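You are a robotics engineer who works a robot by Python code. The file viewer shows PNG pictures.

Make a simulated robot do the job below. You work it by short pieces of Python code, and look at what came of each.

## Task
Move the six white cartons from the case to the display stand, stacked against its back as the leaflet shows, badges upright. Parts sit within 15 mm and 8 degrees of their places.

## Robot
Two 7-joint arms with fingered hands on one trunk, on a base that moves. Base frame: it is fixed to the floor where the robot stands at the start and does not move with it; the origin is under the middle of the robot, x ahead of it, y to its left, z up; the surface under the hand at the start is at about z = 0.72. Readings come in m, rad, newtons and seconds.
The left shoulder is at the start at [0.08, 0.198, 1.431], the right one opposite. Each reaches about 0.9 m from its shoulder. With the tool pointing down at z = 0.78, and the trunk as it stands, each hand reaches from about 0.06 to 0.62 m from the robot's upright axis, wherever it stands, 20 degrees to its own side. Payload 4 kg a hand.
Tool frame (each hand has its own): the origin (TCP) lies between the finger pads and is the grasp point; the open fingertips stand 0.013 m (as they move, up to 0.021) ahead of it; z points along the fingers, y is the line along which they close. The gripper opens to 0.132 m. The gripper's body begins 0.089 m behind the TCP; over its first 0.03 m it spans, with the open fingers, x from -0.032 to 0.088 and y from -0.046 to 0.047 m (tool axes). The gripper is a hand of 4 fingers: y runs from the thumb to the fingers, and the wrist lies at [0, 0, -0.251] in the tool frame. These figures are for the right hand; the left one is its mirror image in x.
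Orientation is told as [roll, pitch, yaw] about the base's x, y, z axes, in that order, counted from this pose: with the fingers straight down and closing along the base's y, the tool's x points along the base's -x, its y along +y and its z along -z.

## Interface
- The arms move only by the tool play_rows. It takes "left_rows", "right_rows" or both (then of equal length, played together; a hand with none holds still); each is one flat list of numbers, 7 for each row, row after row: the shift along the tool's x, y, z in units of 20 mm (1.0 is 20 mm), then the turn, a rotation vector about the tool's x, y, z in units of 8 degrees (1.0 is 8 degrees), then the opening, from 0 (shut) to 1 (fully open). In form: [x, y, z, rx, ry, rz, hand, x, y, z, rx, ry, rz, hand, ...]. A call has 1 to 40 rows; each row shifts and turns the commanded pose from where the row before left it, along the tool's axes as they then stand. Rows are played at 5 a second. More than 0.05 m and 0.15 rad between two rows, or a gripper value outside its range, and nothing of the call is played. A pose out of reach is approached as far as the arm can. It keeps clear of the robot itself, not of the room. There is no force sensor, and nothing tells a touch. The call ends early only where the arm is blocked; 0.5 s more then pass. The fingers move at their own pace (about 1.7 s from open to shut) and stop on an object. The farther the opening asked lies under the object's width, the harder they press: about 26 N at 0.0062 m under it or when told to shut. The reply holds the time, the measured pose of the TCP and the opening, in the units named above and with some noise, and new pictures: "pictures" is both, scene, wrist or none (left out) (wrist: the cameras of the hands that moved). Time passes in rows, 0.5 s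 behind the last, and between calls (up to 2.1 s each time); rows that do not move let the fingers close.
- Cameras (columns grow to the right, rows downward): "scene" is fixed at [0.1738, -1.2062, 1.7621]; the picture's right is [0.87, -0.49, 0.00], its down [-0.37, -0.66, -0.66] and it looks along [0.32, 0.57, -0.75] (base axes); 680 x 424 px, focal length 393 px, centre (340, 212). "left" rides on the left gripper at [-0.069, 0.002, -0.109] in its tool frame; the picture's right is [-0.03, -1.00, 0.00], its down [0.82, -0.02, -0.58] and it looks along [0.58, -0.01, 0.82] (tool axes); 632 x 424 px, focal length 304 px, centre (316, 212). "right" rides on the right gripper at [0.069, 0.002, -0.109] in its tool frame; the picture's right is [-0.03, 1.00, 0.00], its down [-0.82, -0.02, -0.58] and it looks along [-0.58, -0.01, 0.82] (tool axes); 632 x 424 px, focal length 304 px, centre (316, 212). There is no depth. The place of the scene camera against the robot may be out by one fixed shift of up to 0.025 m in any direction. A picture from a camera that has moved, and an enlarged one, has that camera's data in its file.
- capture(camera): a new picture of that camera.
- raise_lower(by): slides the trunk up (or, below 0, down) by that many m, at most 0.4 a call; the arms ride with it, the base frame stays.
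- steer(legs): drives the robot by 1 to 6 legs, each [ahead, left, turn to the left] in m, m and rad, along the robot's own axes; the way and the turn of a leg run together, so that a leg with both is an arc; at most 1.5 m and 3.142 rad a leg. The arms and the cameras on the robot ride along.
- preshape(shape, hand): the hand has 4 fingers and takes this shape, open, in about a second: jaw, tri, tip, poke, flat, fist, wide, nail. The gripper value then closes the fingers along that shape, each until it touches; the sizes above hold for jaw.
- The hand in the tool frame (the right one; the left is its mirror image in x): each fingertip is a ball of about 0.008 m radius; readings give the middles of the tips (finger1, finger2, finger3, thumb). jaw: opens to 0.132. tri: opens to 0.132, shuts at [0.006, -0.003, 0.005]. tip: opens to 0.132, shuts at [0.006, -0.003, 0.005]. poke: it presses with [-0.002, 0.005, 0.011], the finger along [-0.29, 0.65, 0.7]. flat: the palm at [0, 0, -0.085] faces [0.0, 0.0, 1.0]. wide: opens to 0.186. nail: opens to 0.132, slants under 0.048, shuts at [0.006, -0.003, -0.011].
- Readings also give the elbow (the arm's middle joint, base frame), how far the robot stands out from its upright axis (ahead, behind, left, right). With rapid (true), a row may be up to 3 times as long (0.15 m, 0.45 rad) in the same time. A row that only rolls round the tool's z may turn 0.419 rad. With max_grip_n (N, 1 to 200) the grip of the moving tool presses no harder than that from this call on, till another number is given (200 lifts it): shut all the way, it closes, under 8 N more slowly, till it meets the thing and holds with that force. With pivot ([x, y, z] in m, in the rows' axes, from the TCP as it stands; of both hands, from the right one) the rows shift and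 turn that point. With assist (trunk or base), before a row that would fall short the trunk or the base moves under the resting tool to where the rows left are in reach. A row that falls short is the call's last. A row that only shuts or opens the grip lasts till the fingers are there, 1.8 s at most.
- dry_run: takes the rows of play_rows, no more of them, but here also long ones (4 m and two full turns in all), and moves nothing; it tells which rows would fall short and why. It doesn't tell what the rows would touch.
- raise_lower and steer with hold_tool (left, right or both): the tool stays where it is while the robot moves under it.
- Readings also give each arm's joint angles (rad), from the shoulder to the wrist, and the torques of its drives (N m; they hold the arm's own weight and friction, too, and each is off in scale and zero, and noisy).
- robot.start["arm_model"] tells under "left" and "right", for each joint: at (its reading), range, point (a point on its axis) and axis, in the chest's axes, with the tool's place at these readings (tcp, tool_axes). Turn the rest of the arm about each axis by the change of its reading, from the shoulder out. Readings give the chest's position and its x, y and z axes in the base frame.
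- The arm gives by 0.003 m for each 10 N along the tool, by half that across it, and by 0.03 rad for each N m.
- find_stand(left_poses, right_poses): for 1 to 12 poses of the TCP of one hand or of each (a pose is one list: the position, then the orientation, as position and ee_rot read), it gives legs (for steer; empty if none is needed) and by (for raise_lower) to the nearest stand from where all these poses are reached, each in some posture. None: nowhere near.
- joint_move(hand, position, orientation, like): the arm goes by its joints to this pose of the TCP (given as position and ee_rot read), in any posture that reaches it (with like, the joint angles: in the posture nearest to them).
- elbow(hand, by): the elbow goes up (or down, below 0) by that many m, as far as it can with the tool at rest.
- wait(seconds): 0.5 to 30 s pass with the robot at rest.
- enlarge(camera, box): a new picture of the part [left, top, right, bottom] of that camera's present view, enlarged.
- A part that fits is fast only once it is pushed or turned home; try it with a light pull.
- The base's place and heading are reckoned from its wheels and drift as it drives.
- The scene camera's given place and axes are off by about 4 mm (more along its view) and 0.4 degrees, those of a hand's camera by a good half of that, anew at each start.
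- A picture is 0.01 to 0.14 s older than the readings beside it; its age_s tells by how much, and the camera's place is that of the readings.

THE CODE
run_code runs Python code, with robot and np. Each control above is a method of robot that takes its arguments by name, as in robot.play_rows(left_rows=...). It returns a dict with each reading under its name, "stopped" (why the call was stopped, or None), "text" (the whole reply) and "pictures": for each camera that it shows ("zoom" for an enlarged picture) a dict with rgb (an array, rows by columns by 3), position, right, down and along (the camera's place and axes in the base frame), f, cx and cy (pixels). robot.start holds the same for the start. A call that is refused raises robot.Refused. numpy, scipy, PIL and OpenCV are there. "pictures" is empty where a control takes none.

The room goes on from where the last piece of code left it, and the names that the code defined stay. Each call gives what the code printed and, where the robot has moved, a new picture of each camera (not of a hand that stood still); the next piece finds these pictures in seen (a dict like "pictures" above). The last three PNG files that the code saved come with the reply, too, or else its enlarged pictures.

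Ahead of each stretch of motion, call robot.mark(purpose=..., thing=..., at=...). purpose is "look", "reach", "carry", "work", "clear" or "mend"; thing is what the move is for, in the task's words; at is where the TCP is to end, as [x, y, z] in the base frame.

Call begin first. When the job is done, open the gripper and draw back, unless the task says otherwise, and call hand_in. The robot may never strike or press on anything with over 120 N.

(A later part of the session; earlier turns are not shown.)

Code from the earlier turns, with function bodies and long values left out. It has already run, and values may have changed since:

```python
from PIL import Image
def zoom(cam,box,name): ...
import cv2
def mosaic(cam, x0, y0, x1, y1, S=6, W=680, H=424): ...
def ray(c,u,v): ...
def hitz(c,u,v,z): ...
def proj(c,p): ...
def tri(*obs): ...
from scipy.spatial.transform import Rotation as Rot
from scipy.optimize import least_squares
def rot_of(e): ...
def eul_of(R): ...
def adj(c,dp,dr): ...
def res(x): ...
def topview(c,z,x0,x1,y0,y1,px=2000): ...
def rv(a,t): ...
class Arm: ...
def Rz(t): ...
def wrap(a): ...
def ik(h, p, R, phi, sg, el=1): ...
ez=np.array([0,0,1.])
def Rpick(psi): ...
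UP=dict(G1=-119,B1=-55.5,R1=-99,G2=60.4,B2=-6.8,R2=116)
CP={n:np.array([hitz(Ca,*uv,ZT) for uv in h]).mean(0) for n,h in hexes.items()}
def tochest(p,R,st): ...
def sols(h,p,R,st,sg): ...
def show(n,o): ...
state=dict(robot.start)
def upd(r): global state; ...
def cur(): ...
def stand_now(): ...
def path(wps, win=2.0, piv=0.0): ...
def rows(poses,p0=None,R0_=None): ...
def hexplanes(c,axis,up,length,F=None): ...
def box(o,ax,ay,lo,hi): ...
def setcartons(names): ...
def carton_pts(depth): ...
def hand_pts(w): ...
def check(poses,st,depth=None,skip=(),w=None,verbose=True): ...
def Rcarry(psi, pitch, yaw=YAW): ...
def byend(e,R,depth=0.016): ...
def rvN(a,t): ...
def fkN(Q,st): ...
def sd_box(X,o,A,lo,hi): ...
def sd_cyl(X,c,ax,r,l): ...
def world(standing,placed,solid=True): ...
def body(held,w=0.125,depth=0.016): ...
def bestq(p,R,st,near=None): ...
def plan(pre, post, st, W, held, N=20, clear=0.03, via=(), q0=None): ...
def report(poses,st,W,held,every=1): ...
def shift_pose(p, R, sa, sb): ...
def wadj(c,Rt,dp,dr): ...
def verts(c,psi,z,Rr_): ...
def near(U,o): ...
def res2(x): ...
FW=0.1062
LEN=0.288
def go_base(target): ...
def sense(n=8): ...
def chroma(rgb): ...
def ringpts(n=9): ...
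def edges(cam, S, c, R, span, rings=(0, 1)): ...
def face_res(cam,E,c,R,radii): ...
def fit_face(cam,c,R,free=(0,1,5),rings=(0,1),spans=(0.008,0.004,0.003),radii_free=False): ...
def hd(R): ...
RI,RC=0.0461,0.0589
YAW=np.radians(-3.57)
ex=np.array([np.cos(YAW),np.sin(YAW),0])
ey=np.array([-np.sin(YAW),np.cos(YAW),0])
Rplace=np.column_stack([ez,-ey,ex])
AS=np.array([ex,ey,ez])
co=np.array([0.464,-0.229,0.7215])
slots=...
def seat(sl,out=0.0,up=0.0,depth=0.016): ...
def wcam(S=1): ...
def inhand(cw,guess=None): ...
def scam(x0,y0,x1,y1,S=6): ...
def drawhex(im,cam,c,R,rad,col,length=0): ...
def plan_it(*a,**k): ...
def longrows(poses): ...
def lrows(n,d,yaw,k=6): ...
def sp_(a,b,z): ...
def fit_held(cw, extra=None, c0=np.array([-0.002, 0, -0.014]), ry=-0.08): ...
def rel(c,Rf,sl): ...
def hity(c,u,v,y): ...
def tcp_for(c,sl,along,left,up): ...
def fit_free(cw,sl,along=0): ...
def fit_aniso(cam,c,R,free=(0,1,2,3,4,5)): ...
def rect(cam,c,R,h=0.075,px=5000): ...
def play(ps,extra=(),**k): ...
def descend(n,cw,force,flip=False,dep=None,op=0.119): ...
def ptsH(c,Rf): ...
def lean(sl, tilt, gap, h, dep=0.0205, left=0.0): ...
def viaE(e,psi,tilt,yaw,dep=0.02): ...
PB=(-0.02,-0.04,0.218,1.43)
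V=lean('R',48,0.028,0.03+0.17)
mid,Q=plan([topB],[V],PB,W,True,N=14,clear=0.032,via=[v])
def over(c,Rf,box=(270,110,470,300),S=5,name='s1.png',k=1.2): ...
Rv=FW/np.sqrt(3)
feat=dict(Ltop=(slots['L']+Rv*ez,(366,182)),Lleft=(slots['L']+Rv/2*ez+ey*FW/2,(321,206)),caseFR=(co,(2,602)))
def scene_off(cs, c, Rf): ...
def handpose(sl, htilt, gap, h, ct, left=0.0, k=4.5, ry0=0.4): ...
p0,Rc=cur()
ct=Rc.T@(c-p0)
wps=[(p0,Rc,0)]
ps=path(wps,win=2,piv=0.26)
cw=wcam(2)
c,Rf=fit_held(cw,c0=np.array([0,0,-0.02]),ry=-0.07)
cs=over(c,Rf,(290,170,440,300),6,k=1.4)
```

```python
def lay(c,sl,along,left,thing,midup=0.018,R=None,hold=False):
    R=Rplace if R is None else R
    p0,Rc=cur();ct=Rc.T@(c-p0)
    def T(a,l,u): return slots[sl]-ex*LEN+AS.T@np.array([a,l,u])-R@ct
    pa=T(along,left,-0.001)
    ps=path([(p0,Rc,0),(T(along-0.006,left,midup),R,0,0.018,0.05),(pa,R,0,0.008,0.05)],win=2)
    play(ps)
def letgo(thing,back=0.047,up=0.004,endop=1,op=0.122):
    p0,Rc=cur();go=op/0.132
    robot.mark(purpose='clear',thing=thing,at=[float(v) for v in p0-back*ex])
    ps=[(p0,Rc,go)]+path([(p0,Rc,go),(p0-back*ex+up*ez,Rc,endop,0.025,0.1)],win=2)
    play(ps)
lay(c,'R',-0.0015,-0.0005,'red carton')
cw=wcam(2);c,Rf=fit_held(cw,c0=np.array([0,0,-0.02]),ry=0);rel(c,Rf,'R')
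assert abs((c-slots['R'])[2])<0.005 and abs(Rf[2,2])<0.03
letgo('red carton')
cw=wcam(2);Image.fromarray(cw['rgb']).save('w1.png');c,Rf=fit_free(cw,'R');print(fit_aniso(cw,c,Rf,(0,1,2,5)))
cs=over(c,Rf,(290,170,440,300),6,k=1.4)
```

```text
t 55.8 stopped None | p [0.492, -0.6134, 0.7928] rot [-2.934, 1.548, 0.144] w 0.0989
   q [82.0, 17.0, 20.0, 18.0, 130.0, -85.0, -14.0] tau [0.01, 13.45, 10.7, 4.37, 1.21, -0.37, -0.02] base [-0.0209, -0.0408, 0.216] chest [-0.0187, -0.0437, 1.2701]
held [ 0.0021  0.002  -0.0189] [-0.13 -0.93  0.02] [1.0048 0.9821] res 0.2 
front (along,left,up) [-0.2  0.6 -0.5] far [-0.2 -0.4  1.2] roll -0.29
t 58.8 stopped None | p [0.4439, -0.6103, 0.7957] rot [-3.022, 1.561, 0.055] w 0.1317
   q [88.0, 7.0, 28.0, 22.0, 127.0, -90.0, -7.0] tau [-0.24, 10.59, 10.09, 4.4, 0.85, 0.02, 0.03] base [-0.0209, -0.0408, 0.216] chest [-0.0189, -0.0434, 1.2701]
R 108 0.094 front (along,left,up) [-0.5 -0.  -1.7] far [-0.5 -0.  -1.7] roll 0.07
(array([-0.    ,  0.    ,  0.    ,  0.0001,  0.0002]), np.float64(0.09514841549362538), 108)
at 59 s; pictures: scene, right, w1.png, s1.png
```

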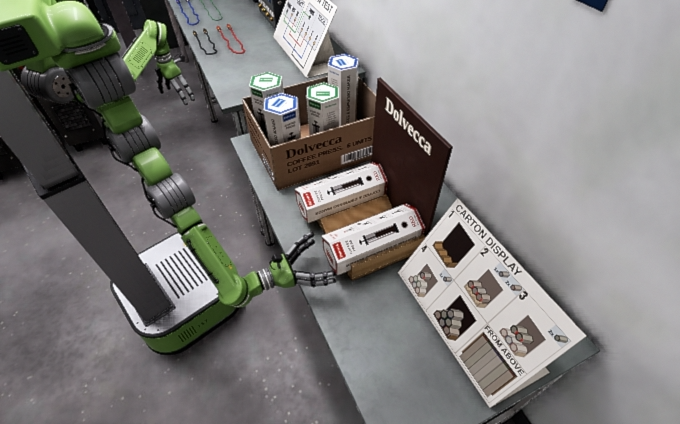

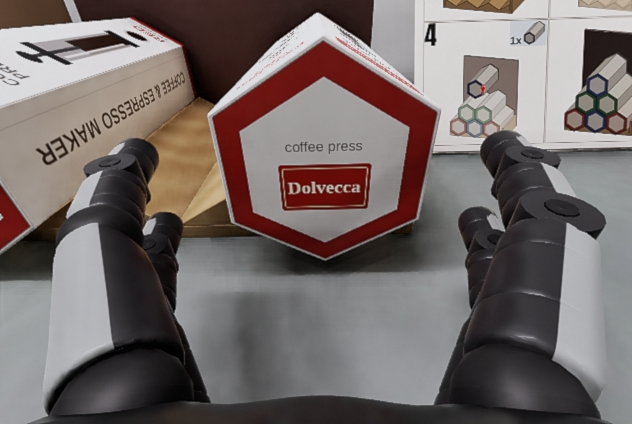

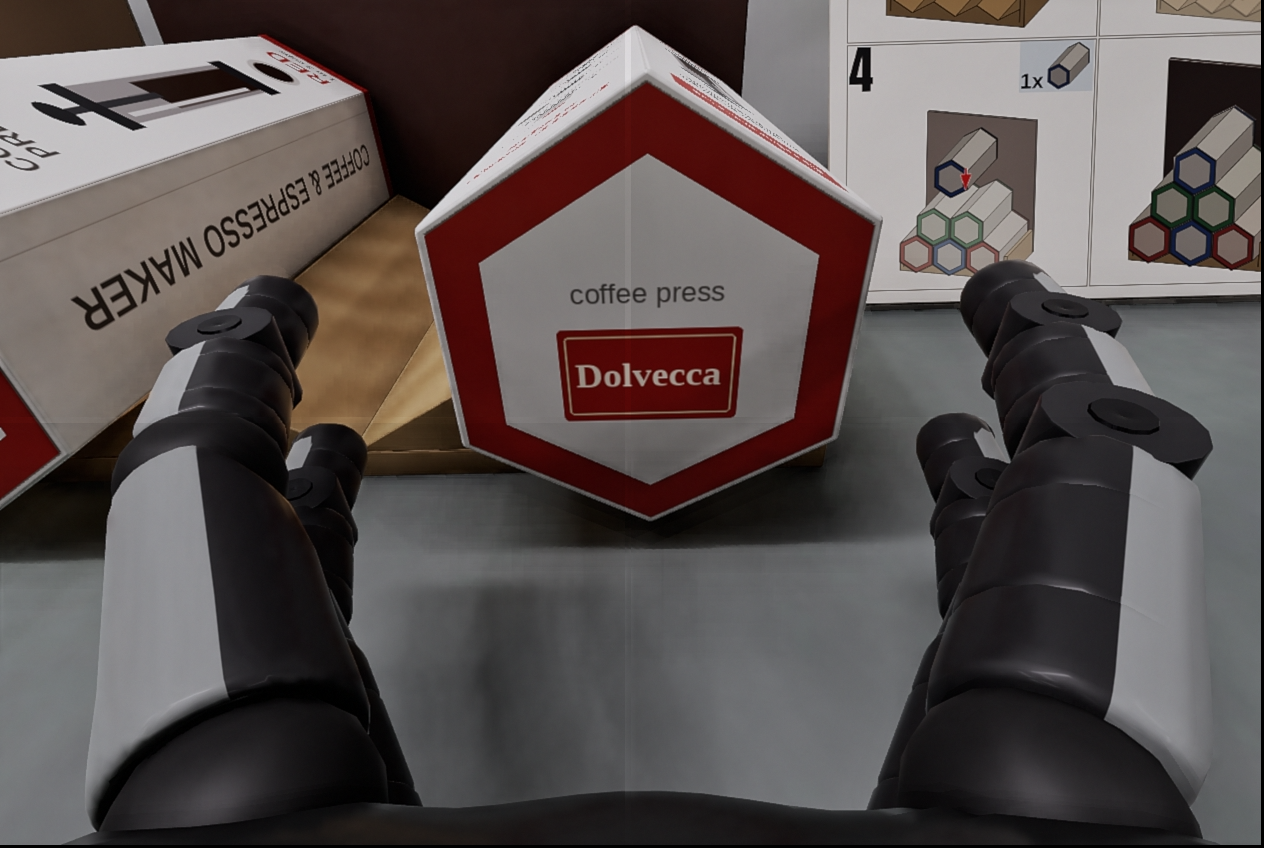

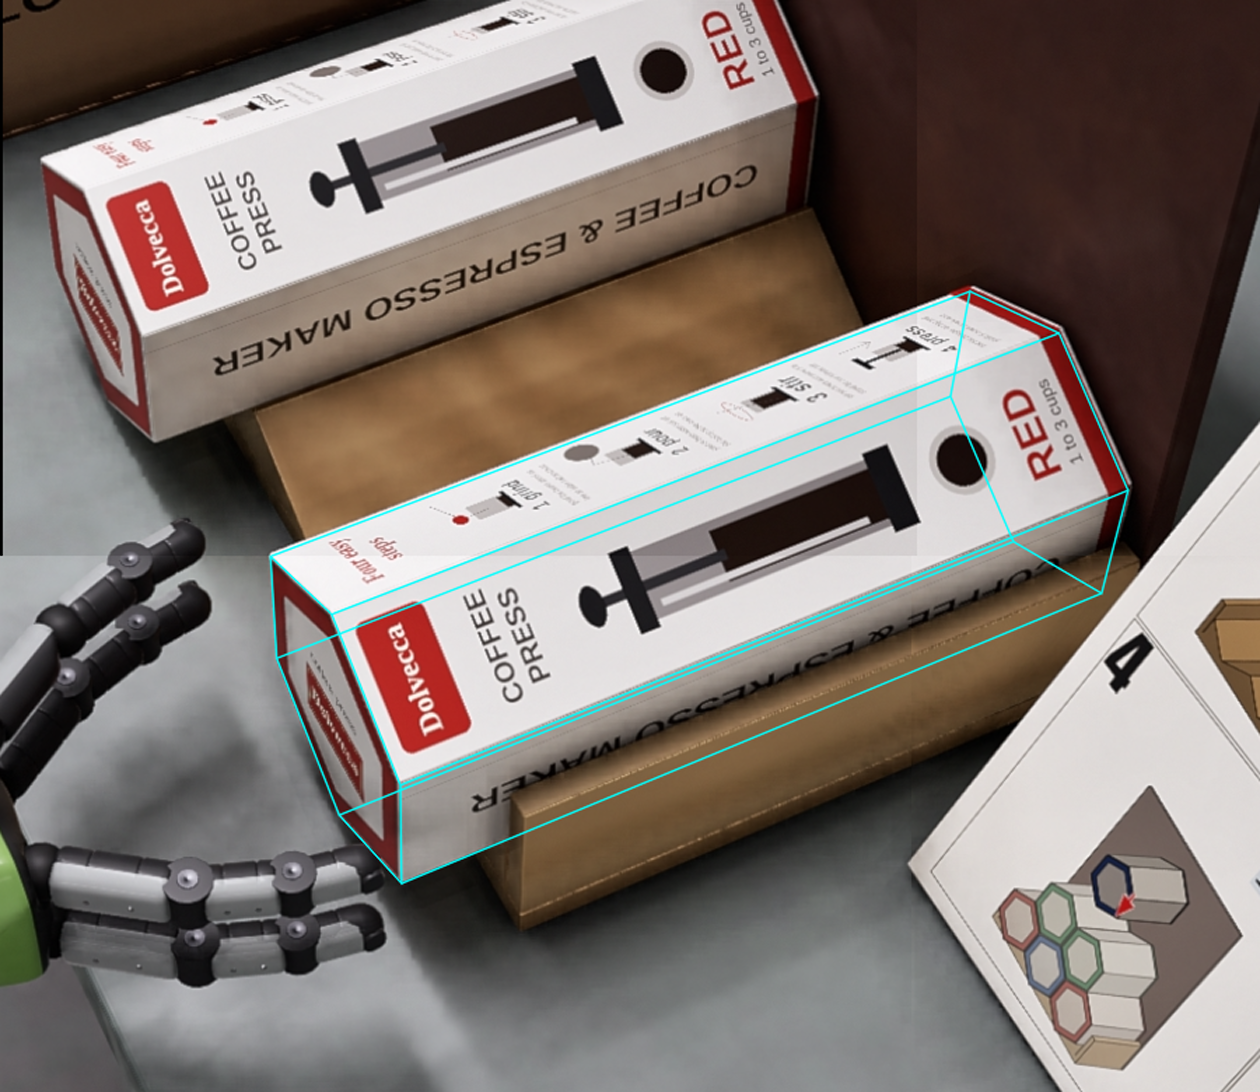

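```python
Q2=(0.143,0.056,0.216,1.43)
st=(*stand_now()[:3],1.43);W=world(['G1','B1','G2','B2'],['L','R'])
hov=shift_pose(CP['B2']+0.075*ez,Rpick(np.radians(UP['B2'])),st,Q2)
p0,Rc=cur();rise=1.428-state['chest position'][2];pu=p0+rise*ez;print(rise,state['trunk travel left (down, up)'])
mid,Q=plan([(pu,Rc)],[hov],st,W,False,N=14,clear=0.05)
ps=path([(pu,Rc,1)]+[(p,R,1,0.042,0.135) for p,R in mid+[hov]],win=2.5);report(ps,st,W,False)
```

```text
0.15789999999999993 [-0.681, 0.159]
cost 0.91
0 [ 0.447 -0.606  0.955] end  tilt 90 clr 0.086 sR n=8 [88, 8, 27, 23, 126, -90, -6]
1 [ 0.458 -0.593  0.959] end  tilt 87 clr 0.082 sR n=8 [86, 6, 28, 28, 121, -90, -1]
2 [ 0.475 -0.571  0.965] end  tilt 83 clr 0.080 sR n=9 [84, 3, 35, 28, 116, -91, 6]
3 [ 0.493 -0.547  0.973] end  tilt 79 clr 0.084 sR n=9 [80, 0, 42, 28, 110, -92, 13]
4 [ 0.511 -0.522  0.981] end  tilt 73 clr 0.092 sR n=10 [77, -2, 44, 34, 104, -94, 22]
5 [ 0.53  -0.496  0.99 ] end  tilt 68 clr 0.106 sR n=11 [72, -4, 50, 34, 98, -95, 30]
6 [ 0.548 -0.469  0.999] end  tilt 62 clr 0.124 sR n=12 [67, -4, 50, 40, 92, -98, 40]
7 [ 0.567 -0.439  1.008] end  tilt 56 clr 0.133 sL n=12 [61, -4, 55, 39, 87, -100, 49]
8 [ 0.585 -0.409  1.019] end  tilt 50 clr 0.125 B1 n=13 [55, -3, 58, 39, 81, -103, 59]
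9 [ 0.603 -0.376  1.029] end  tilt 43 clr 0.096 B1 n=13 [48, -1, 59, 40, 76, -107, 69]
10 [ 0.621 -0.342  1.04 ] end  tilt 37 clr 0.069 B1 n=13 [42, 3, 58, 41, 72, -111, 81]
11 [ 0.637 -0.307  1.05 ] end  tilt 30 clr 0.052 B1 n=13 [35, 8, 58, 38, 67, -115, 91]
12 [ 0.652 -0.271  1.06 ] end  tilt 24 clr 0.048 B1 n=13 [28, 14, 55, 37, 63, -119, 103]
13 [ 0.665 -0.235  1.069] end  tilt 17 clr 0.049 G2 n=12 [21, 21, 48, 39, 60, -125, 116]
14 [ 0.675 -0.2    1.076] end  tilt 12 clr 0.054 G2 n=11 [15, 28, 47, 31, 55, -125, 125]
15 [ 0.683 -0.166  1.082] end  tilt 7 clr 0.047 G2 n=10 [10, 35, 39, 32, 52, -128, 137]
16 [ 0.689 -0.136  1.087] end  tilt 3 clr 0.052 G2 n=8 [6, 42, 33, 29, 48, -128, 146]
17 [ 0.692 -0.118  1.089] end  tilt 1 clr 0.056 G2 n=8 [3, 47, 30, 25, 46, -127, 151]
18 [ 0.693 -0.112  1.089] end  tilt 0 clr 0.058 G2 n=8 [2, 49, 27, 26, 45, -128, 153]
at 59 s; pictures: none, as the robot has not moved
```

```python
Q2=(0.151,0.056,0.216,1.43)
hov2=shift_pose(CP['B2']+0.075*ez,Rpick(np.radians(UP['B2'])),st,Q2);dd=hov2[0]-hov[0]
ps=[(p+dd*(i+1)/len(ps),R,g) for i,(p,R,g) in enumerate(ps)]
robot.mark(purpose='reach',thing='blue carton',at=[float(v) for v in CP['B2']+0.075*ez])
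r=upd(robot.raise_lower(by=float(rise)))
r=play(ps)
r=go_base(Q2)
cw=wcam(2);Image.fromarray(cw['rgb']).save('w1.png')
c,Rf,k,e,_=fit_face(cw,CP['B2'],Rpick(np.radians(UP['B2'])));print(c-CP['B2'],round(hd(Rf)-UP['B2'],2),k,round(e,3))
```

```text
t 61.2 stopped None | p [0.4465, -0.6112, 0.9538] rot [-2.991, 1.562, 0.085] w 0.1317
   q [88.0, 7.0, 29.0, 21.0, 127.0, -90.0, -7.0] tau [-0.18, 10.67, 9.92, 4.51, 0.75, -0.06, 0.06] base [-0.0209, -0.0408, 0.216] chest [-0.0184, -0.0424, 1.4274]
t 66.2 stopped None | p [0.6815, -0.1098, 1.0893] rot [0.0, 0.001, 3.015] w 0.1317
   q [2.0, 44.0, 50.0, 1.0, 39.0, -116.0, 147.0] tau [0.18, 18.36, 12.65, 5.52, 0.03, 0.02, -0.07] base [-0.0209, -0.0408, 0.216] chest [-0.0158, -0.0407, 1.4256]
t 68.6 stopped None | p [0.856, -0.0143, 1.0882] rot [0.003, -0.002, 3.015] w 0.1317
   q [2.0, 44.0, 50.0, 1.0, 39.0, -117.0, 147.0] tau [0.11, 18.53, 12.32, 5.12, 0.03, -0.05, 0.03] base [0.1508, 0.0567, 0.21] chest [0.1573, 0.056, 1.4264]
[-0.002  -0.0022  0.    ] -0.07 108 0.091
at 69 s; pictures: scene, right, left, w1.png
```

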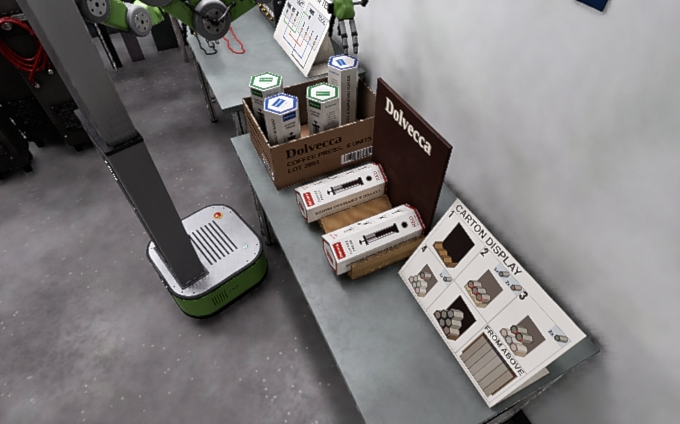

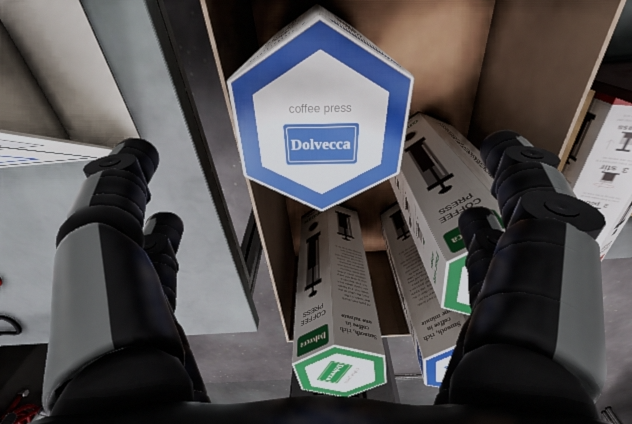

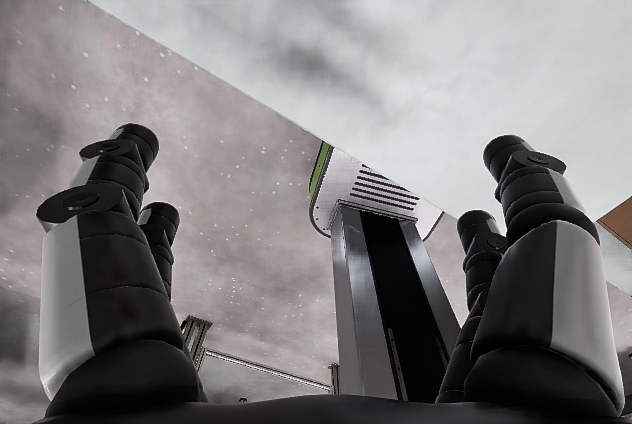

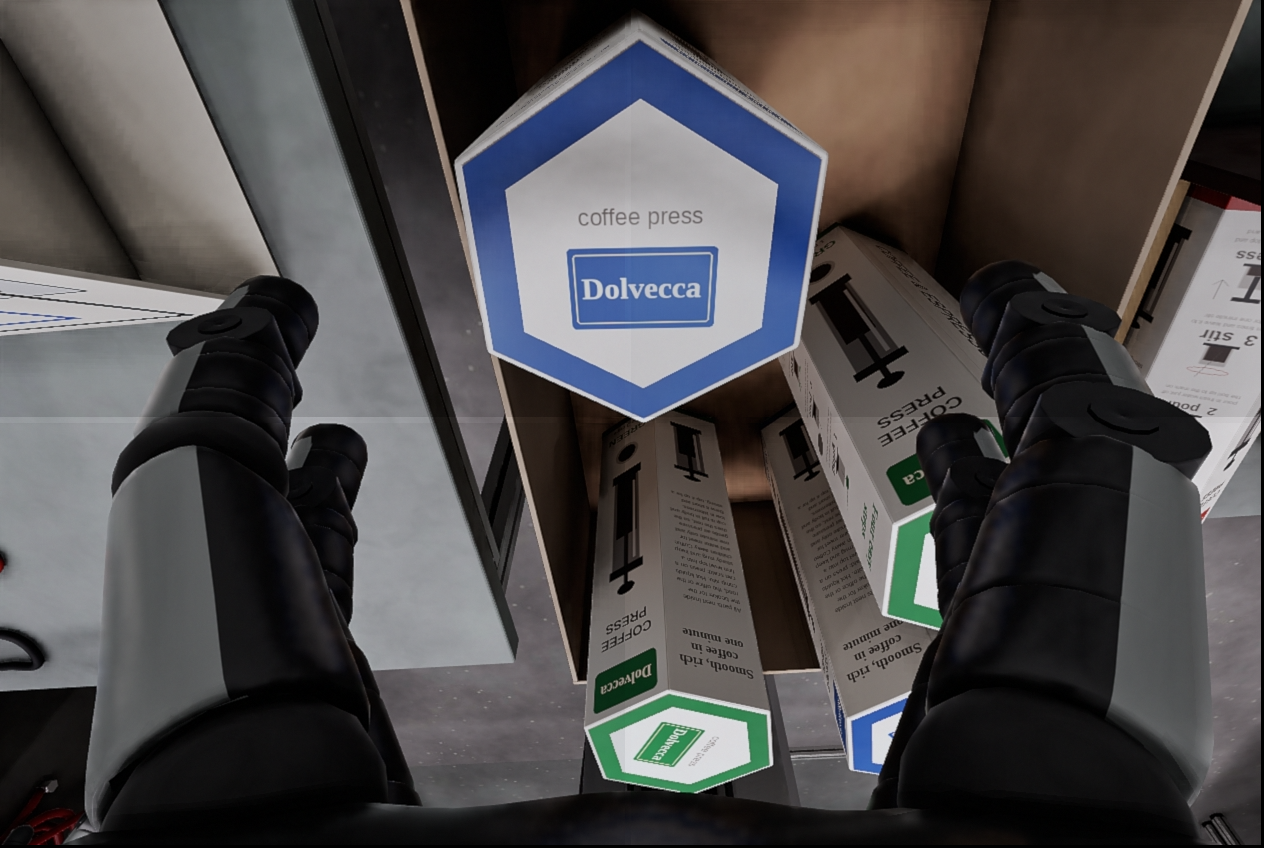

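```python
cB=descend('B2',cw,21)
cw=wcam(2);Image.fromarray(cw['rgb'][::2,::2]).save('w1.png')
print('gripped',fit_aniso(cw,cB,Rpick(np.radians(UP['B2'])),(0,1,2,5)));c,Rf=fit_held(cw,c0=np.array([0,0,-0.02]),ry=0)
p0,Rc=cur();stQ=stand_now();PB=(-0.021,-0.04,0.213,1.43)
Rt=rv([0,-1,0],np.radians(7))@Rz(np.radians(20))@Rc;top=(p0+np.array([-0.003,0,0.324]),Rt)
psL=path([(p0,Rc,0),(p0+0.03*ez,Rc,0,0.02,0.1),(p0+0.235*ez,Rz(np.radians(14))@Rc,0,0.04,0.1),(*top,0,0.03,0.08)],win=2)
W=world(['G1','B1','G2'],['L','R'],solid=False);report(psL,stQ,W,True);print(robot.dry_run(right_rows=rows(psL))['text'])
W=world(['G1','B1','G2'],['L','R'])
topB=shift_pose(*top,PB,(*stQ[:3],1.43));print(topB[0])
V=(seat('M',0.042,0.19,0.02),Rplace)
v=viaE((0.68,-0.36,1.02),-5,35,10);print(len(sols('right',*v,PB,-1)))
mid,Q=plan([topB],[V],PB,W,True,N=16,clear=0.036,via=[v])
ps=path([(*topB,0)]+[(p,R,0,0.038,0.12) for p,R in mid+[V]],win=2.5);report(ps,PB,W,True)
```

```text
t 71.4 stopped None | p [0.8526, -0.018, 0.9966] rot [0.003, 0.0, 3.015] w 0.1043
   q [2.0, 42.0, 37.0, 7.0, 33.0, -104.0, 140.0] tau [0.52, 17.88, 12.71, 5.24, -0.28, -0.18, 0.06] base [0.1507, 0.0566, 0.21] chest [0.1555, 0.0552, 1.4236]
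[[0.0176, 0.057, 0.0052], [-0.018, 0.0584, 0.0059], [-0.0178, -0.0596, 0.0046], [0.0191, -0.0597, 0.0055]]
gripped (array([-0.0016,  0.0005, -0.0014, -0.0046, -0.0058]), np.float64(0.11621594954065728), 108)
held [ 0.0001 -0.0001 -0.0192] [ 0.27  0.48 -0.06] [1.0047 0.9922] res 0.16 
0 [ 0.853 -0.018  1.001] end [ 0.852 -0.019  0.729] tilt 0 clr 0.009 table n=8 [2, 44, 25, 23, 37, -112, 144]
1 [ 0.853 -0.018  1.016] end [ 0.852 -0.019  0.744] tilt 0 clr 0.024 caseL n=8 [2, 43, 28, 23, 38, -115, 145]
2 [ 0.853 -0.018  1.044] end [ 0.853 -0.019  0.772] tilt 0 clr 0.024 caseL n=8 [2, 43, 31, 24, 41, -121, 148]
3 [ 0.853 -0.018  1.081] end [ 0.853 -0.019  0.809] tilt 0 clr 0.025 caseL n=9 [2, 43, 35, 23, 45, -128, 149]
4 [ 0.853 -0.018  1.12 ] end [ 0.853 -0.019  0.848] tilt 0 clr 0.024 caseL n=8 [2, 46, 34, 29, 52, -138, 154]
5 [ 0.853 -0.018  1.158] end [ 0.853 -0.019  0.886] tilt 0 clr 0.023 caseL n=7 [2, 48, 40, 23, 55, -142, 154]
6 [ 0.853 -0.018  1.197] end [ 0.853 -0.019  0.925] tilt 0 clr 0.022 caseL n=7 [2, 52, 43, 18, 59, -146, 154]
7 [ 0.852 -0.018  1.233] end [ 0.856 -0.019  0.961] tilt 1 clr 0.044 caseL n=5 [2, 55, 45, 14, 61, -149, 154]
8 [ 0.852 -0.018  1.264] end [ 0.864 -0.019  0.992] tilt 3 clr 0.060 wall n=4 [2, 56, 47, 15, 66, -155, 157]
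9 [ 0.851 -0.018  1.293] end [ 0.873 -0.019  1.022] tilt 5 clr 0.065 wall n=3 [2, 57, 52, 11, 64, -155, 155]
10 [ 0.85  -0.018  1.314] end [ 0.881 -0.019  1.043] tilt 6 clr 0.059 wall n=3 [1, 58, 54, 10, 65, -156, 154]
11 [ 0.85  -0.018  1.321] end [ 0.883 -0.019  1.051] tilt 7 clr 0.057 wall n=3 [1, 59, 56, 8, 64, -154, 152]
every row is in reach
right fingertips at the last pose, as now bent (base frame): [[0.879, -0.071, 1.319], [0.844, -0.08, 1.313], [0.819, 0.034, 1.311], [0.854, 0.043, 1.315]]
[ 0.6781 -0.1125  1.3206]
6
cost 1.057
0 [ 0.677 -0.12   1.322] end [ 0.714 -0.116  1.052] tilt 8 clr 0.030 G2 n=2 [2, 55, 56, 12, 67, -157, 154]
1 [ 0.674 -0.141  1.325] end [ 0.721 -0.126  1.057] tilt 10 clr 0.031 G2 n=4 [6, 50, 63, 13, 69, -156, 150]
2 [ 0.667 -0.174  1.327] end [ 0.729 -0.143  1.064] tilt 15 clr 0.034 G2 n=3 [11, 42, 73, 13, 71, -152, 140]
3 [ 0.656 -0.21   1.326] end [ 0.734 -0.161  1.07 ] tilt 20 clr 0.035 G2 n=5 [17, 34, 81, 15, 74, -150, 131]
4 [ 0.642 -0.243  1.322] end [ 0.735 -0.18   1.075] tilt 24 clr 0.035 G2 n=5 [23, 26, 86, 21, 79, -149, 123]
5 [ 0.626 -0.275  1.314] end [ 0.734 -0.199  1.077] tilt 29 clr 0.033 G2 n=5 [29, 18, 87, 29, 86, -149, 118]
6 [ 0.608 -0.305  1.303] end [ 0.73  -0.217  1.076] tilt 34 clr 0.036 G2 n=5 [35, 11, 85, 40, 93, -151, 114]
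7 [ 0.589 -0.333  1.288] end [ 0.724 -0.236  1.073] tilt 38 clr 0.034 G2 n=6 [42, 7, 78, 53, 102, -153, 112]
8 [ 0.569 -0.358  1.27 ] end [ 0.718 -0.254  1.068] tilt 42 clr 0.033 G2 n=7 [48, 0, 78, 58, 103, -147, 103]
9 [ 0.549 -0.381  1.249] end [ 0.711 -0.272  1.061] tilt 46 clr 0.036 G2 n=10 [54, -2, 68, 69, 107, -146, 99]
10 [ 0.529 -0.402  1.226] end [ 0.706 -0.291  1.052] tilt 50 clr 0.036 back n=13 [59, -4, 61, 77, 109, -142, 93]
11 [ 0.51  -0.422  1.201] end [ 0.702 -0.312  1.044] tilt 55 clr 0.032 back n=13 [65, -10, 61, 77, 107, -134, 80]
12 [ 0.493 -0.44   1.174] end [ 0.702 -0.335  1.035] tilt 59 clr 0.035 back n=13 [70, -17, 64, 74, 104, -125, 67]
13 [ 0.479 -0.456  1.144] end [ 0.705 -0.36   1.027] tilt 64 clr 0.035 back n=13 [74, -22, 63, 71, 104, -117, 55]
14 [ 0.468 -0.469  1.114] end [ 0.709 -0.387  1.019] tilt 70 clr 0.035 back n=13 [78, -25, 61, 69, 104, -109, 44]
15 [ 0.46  -0.48   1.084] end [ 0.714 -0.415  1.012] tilt 75 clr 0.035 back n=13 [81, -30, 64, 60, 105, -101, 32]
16 [ 0.456 -0.489  1.056] end [ 0.719 -0.443  1.005] tilt 79 clr 0.035 back n=14 [82, -30, 61, 55, 108, -95, 21]
17 [ 0.455 -0.496  1.029] end [ 0.724 -0.472  0.998] tilt 84 clr 0.035 back n=15 [82, -32, 64, 43, 113, -88, 9]
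18 [ 0.456 -0.501  1.004] end [ 0.728 -0.499  0.991] tilt 87 clr 0.036 back n=13 [82, -29, 58, 41, 118, -83, 2]
19 [ 0.457 -0.504  0.99 ] end [ 0.729 -0.516  0.987] tilt 89 clr 0.037 back n=13 [81, -27, 55, 38, 122, -80, -3]
20 [ 0.458 -0.505  0.985] end [ 0.729 -0.522  0.985] tilt 90 clr 0.038 back n=12 [80, -26, 51, 41, 123, -79, -4]
at 71 s; pictures: scene, right, w1.png
```

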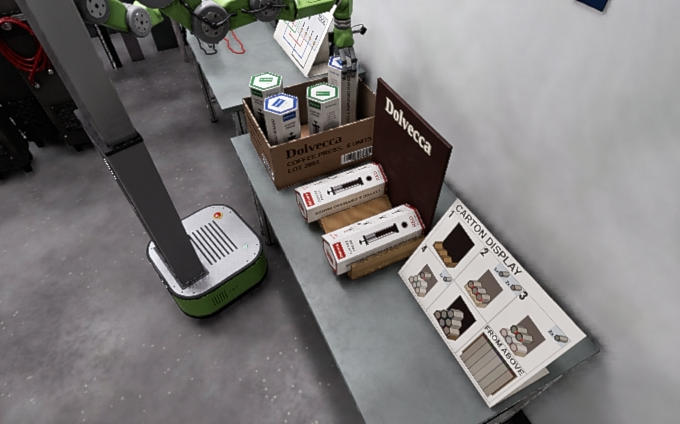

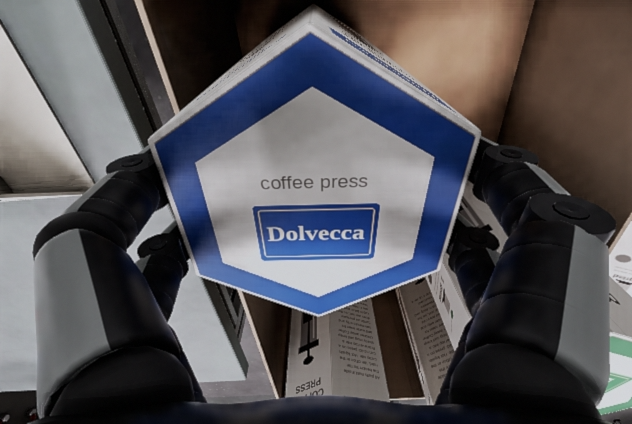

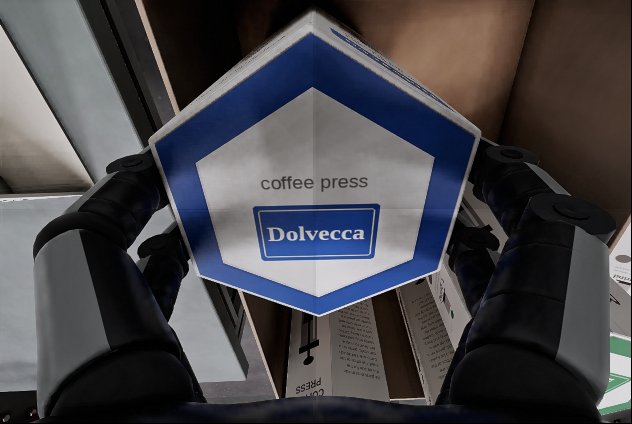

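```python
print(state['text'][-400:])
r=upd(robot.play_rows(right_rows=[0,0,0,0,0,0,0]*2,max_grip_n=21));print(r['right_fingertips'])
cw=wcam(2);Image.fromarray(cw['rgb'][::2,::2]).save('w1.png')
print('gripped',fit_aniso(cw,cB,Rpick(np.radians(UP['B2'])),(0,1,2,5)));c,Rf=fit_held(cw,c0=np.array([0,0,-0.02]),ry=0)
```

```text
12.71, 5.24, -0.28, -0.18, 0.06]
right_elbow: [0.5519, -0.0706, 1.3039]
right joints allow a turn about the tool's z of: [0.524, -5.585]
trunk travel left (down, up): [-0.836, 0.004]
robot x, y, heading: [0.1507, 0.0566, 0.21]
stands out: [0.762, 0.275, 0.437, 0.297]
chest position: [0.1555, 0.0552, 1.4236]
chest axes: [[0.9777, 0.2098, -0.0026], [-0.2098, 0.9777, -0.0003], [0.0025, 0.0009, 1.0]]
t 72.0 stopped None | p [0.8526, -0.018, 0.9967] rot [0.0, 0.001, 3.014] w 0.1009
   q [2.0, 42.0, 38.0, 7.0, 33.0, -104.0, 140.0] tau [0.42, 18.0, 12.56, 5.2, -0.35, -0.15, 0.02] base [0.1507, 0.0566, 0.21] chest [0.1554, 0.0552, 1.4236]
[[0.0186, 0.0575, 0.0055], [-0.0181, 0.0571, 0.0057], [-0.0181, -0.0585, 0.0054], [0.0175, -0.0581, 0.006]]
gripped (array([-0.0016,  0.001 , -0.0012, -0.0051, -0.0149]), np.float64(0.10540938166269179), 108)
held [ 0.0001  0.0004 -0.0189] [ 0.17  0.38 -0.13] [1.0047 0.9839] res 0.16
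at 72 s; pictures: scene, right, w1.png
```

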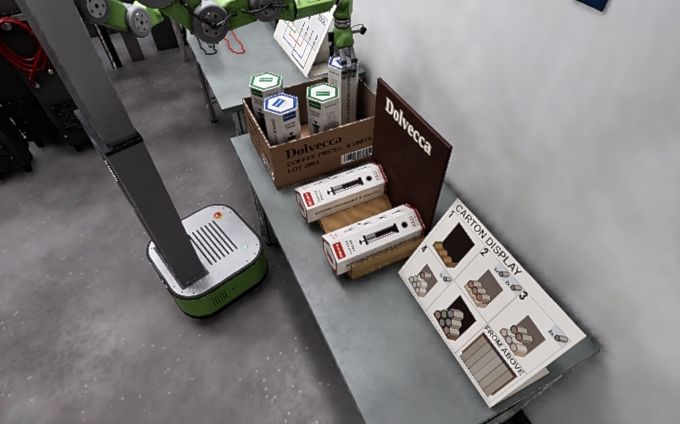

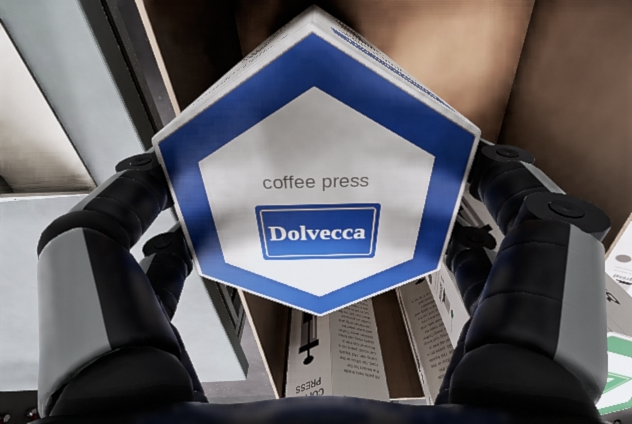

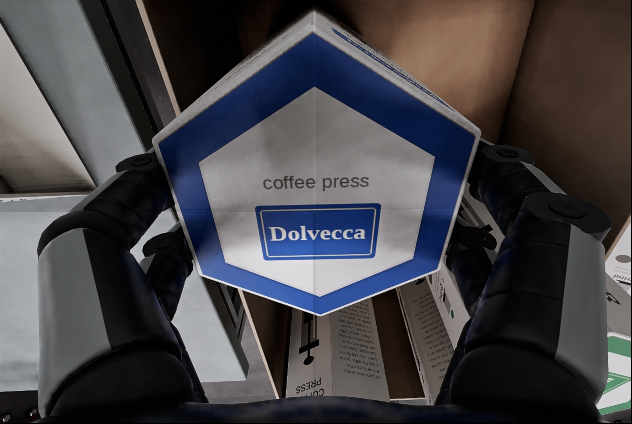

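```python
robot.mark(purpose='carry',thing='blue carton',at=[float(v) for v in seat('M',0.042,0,0.02)])
r=play(psL)
cw=wcam();c,Rf=fit_held(wcam(2),c0=np.array([0,0,-0.02]),ry=0);low=ptsH(c,Rf)[1][:,2].min();print('lowest',low);assert low>1.035
r=go_base(PB)
p0,Rc=cur()
ps=path([(p0,Rc,0)]+[(p+np.array([0,0,0.007])*min(1,(i+1)/3,(len(mid)-i)/4),R,0,0.038,0.12) for i,(p,R) in enumerate(mid+[V])],win=2.5)
r=play(ps)
cw=wcam(2);Image.fromarray(cw['rgb']).save('w1.png');c,Rf=fit_held(cw,c0=np.array([0,0,-0.02]),ry=-0.07);rel(c,Rf,'M')
cs=over(c,Rf,(270,110,470,300))
```

```text
t 74.9 stopped None | p [0.8498, -0.02, 1.3195] rot [0.024, 0.117, -2.917] w 0.1009
   q [1.0, 59.0, 61.0, 1.0, 61.0, -150.0, 149.0] tau [0.05, 20.69, 13.11, 6.3, -0.04, 0.25, -0.02] base [0.1507, 0.0566, 0.21] chest [0.1554, 0.0552, 1.4202]
held [ 0.0017  0.     -0.0188] [ 0.39 -0.07  0.08] [1.0047 0.9841] res 0.16 
lowest 1.0452336177440167
t 77.0 stopped None | p [0.6748, -0.114, 1.3202] rot [0.03, 0.122, -2.913] w 0.1009
   q [1.0, 58.0, 61.0, 1.0, 60.0, -150.0, 149.0] tau [-0.02, 20.92, 12.81, 6.78, -0.13, 0.25, -0.02] base [-0.0181, -0.0423, 0.216] chest [-0.0179, -0.0439, 1.4203]
t 81.7 stopped None | p [0.4589, -0.5046, 0.984] rot [0.059, 1.552, 3.135] w 0.1001
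   q [81.0, -26.0, 44.0, 53.0, 120.0, -78.0, 1.0] tau [0.05, 6.6, 11.89, 7.21, 2.34, 0.07, 0.08] base [-0.0179, -0.0423, 0.216] chest [-0.0172, -0.044, 1.4248]
held [ 0.0094  0.0005 -0.0278] [  0.47 -10.85  -0.37] [1.0054 0.8754] res 0.71 
front (along,left,up) [-48.6   0.  198.9] far [-54.9   1.2 139.4] roll 0.43
at 82 s; pictures: scene, right, left, w1.png, s1.png
```

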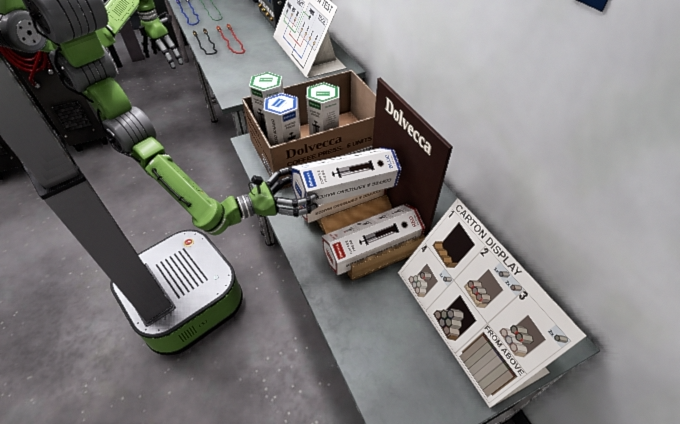

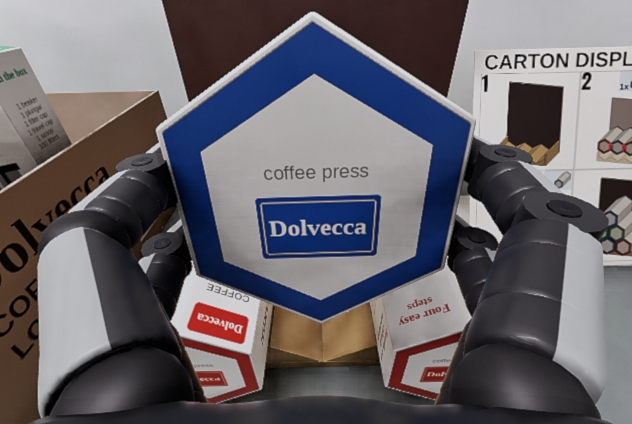

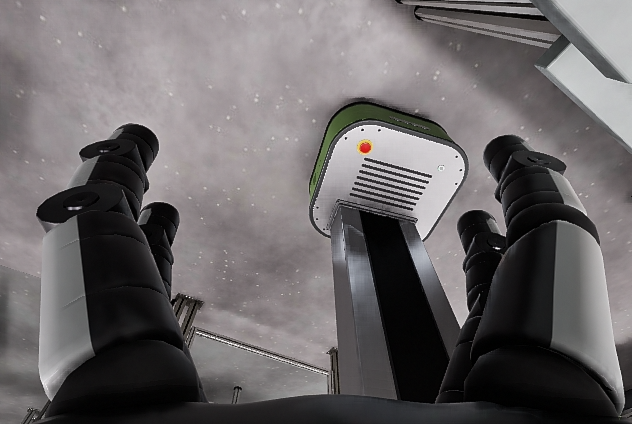

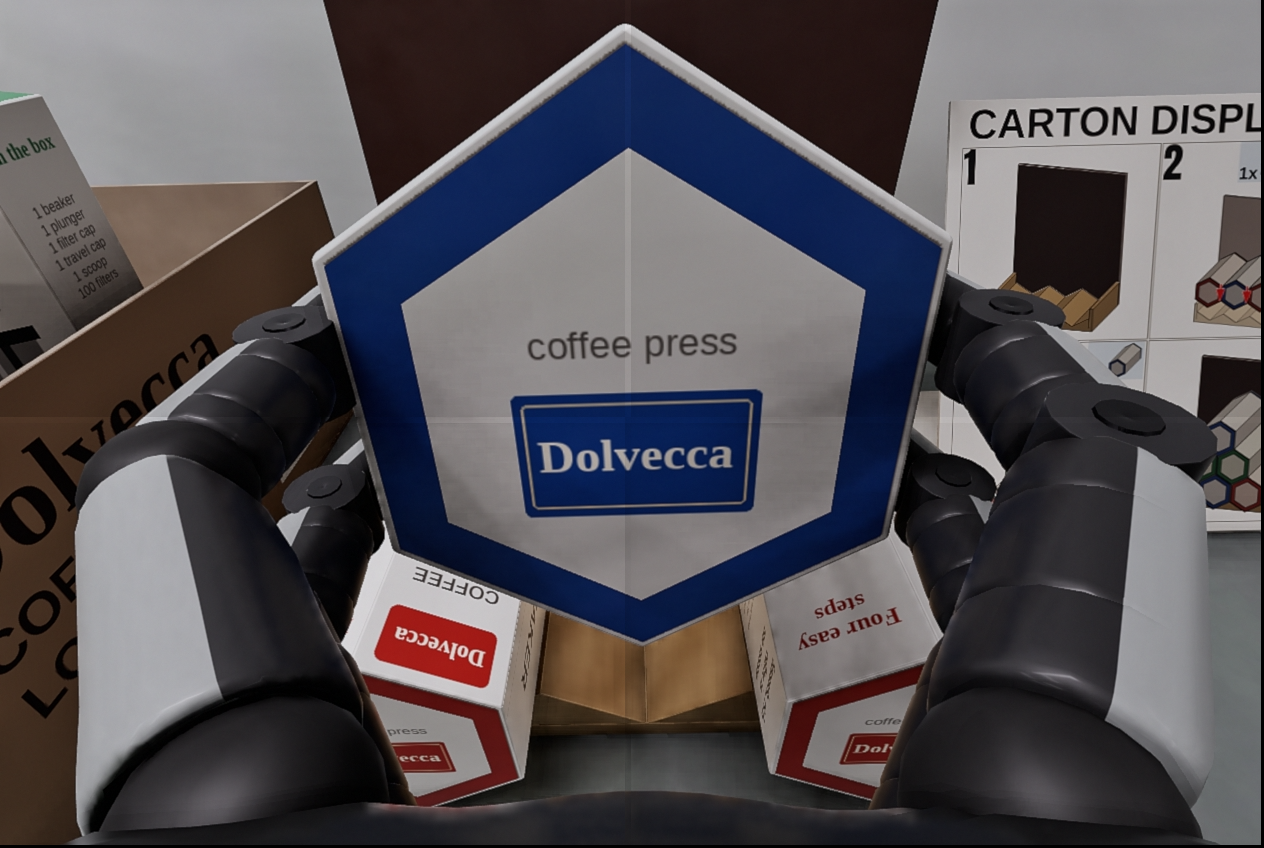

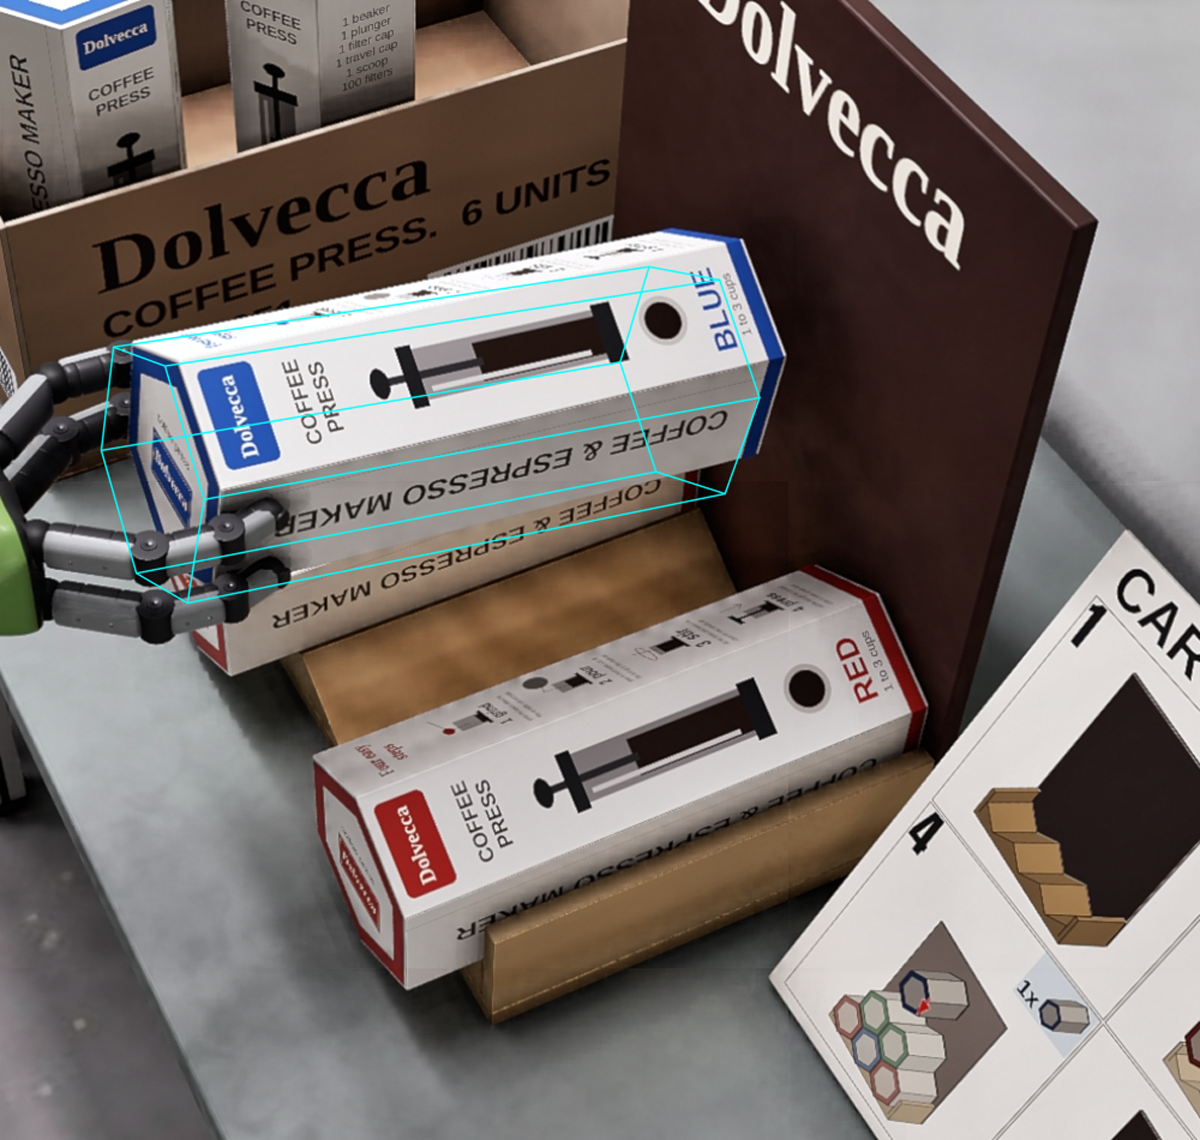

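```python
import io,contextlib
def held(cw,roll=0.0,ry=-0.07):
    p,R=cur();S=cv2.GaussianBlur(chroma(cw['rgb']),(0,0),0.8);best=None
    base=R.T@(cw['position']-p)-np.array([0.0695,0.001,-0.1105])
    for dx,dz,dry in [(0,0,0),(0.003,0,0),(0.005,0.002,-0.03),(-0.003,0,0),(0.003,0.003,0.03),(0,0.004,0)]:
        x=np.array([*(base+[dx,0,-0.019+dz]),0,ry+dry,roll,1.005,0.983])
        def un(x): return p+R@x[:3],R@Rot.from_rotvec([x[3],x[4],0]).as_matrix()@Rz(x[5])
        for span in (0.006,0.004,0.002):
            c,Rf=un(x);E=edges(cw,S,c,Rf*np.array([x[6],x[7],1]),span)
            def rs(x):
                c,Rf=un(x);return np.concatenate([face_res(cw,E,c,Rf/np.array([x[6],x[7],1]),(RI,RC))*1000/0.6,[(x[6]-1.005)/0.003,(x[7]-0.983)/0.01]])
            so_=least_squares(rs,x,x_scale=0.01,loss='cauchy');x=so_.x
        sc=np.mean(np.minimum(np.abs(so_.fun),2))+(108-len(E))*0.02
        if best is None or sc<best[0]: best=(sc,x.copy(),*un(x))
    sc,x,c,Rf=best;print('held',x[:3]-base,np.degrees(x[3:6]).round(2),x[6:],'score %.2f'%sc);return c,Rf
c,Rf=held(cw);rel(c,Rf,'M')
feat=dict(g2=(sp_(-0.2475,0,0.7337),(646,721)),Lur=(slots['L']-ex*LEN+Rv/2*ez-ey*FW/2,(502,706)),Llr=(slots['L']-ex*LEN-Rv/2*ez-ey*FW/2,(524,778)),
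 Rul=(slots['R']-ex*LEN+Rv/2*ez+ey*FW/2,(787,702)),Rll=(slots['R']-ex*LEN-Rv/2*ez+ey*FW/2,(771,773)))
for n,(P_,uv) in feat.items():
    d=hitz(cw,*uv,P_[2])-P_;print(n,proj(cw,P_).round(1),uv,'along %.4f left %.4f'%(d@ex,d@ey))
cs=over(c,Rf,(280,130,420,240),6,k=1.6)
```

```text
held [ 0.0052  0.0003 -0.0174] [ 0.56 -6.26 -0.38] [1.0049 0.9844] score 0.13
front (along,left,up) [-37.4   0.1 195.9] far [-39.8   1.9 159.1] roll 0.45
g2 [643.  720.7] (646, 721) along -0.0002 left -0.0017
Lur [502.7 703.2] (502, 706) along -0.0011 left 0.0001
Llr [522.3 774.9] (524, 778) along -0.0013 left -0.0010
Rul [782.9 699.3] (787, 702) along -0.0011 left -0.0014
Rll [765.9 771.8] (771, 773) along -0.0006 left -0.0022
at 82 s; pictures: s1.png
```

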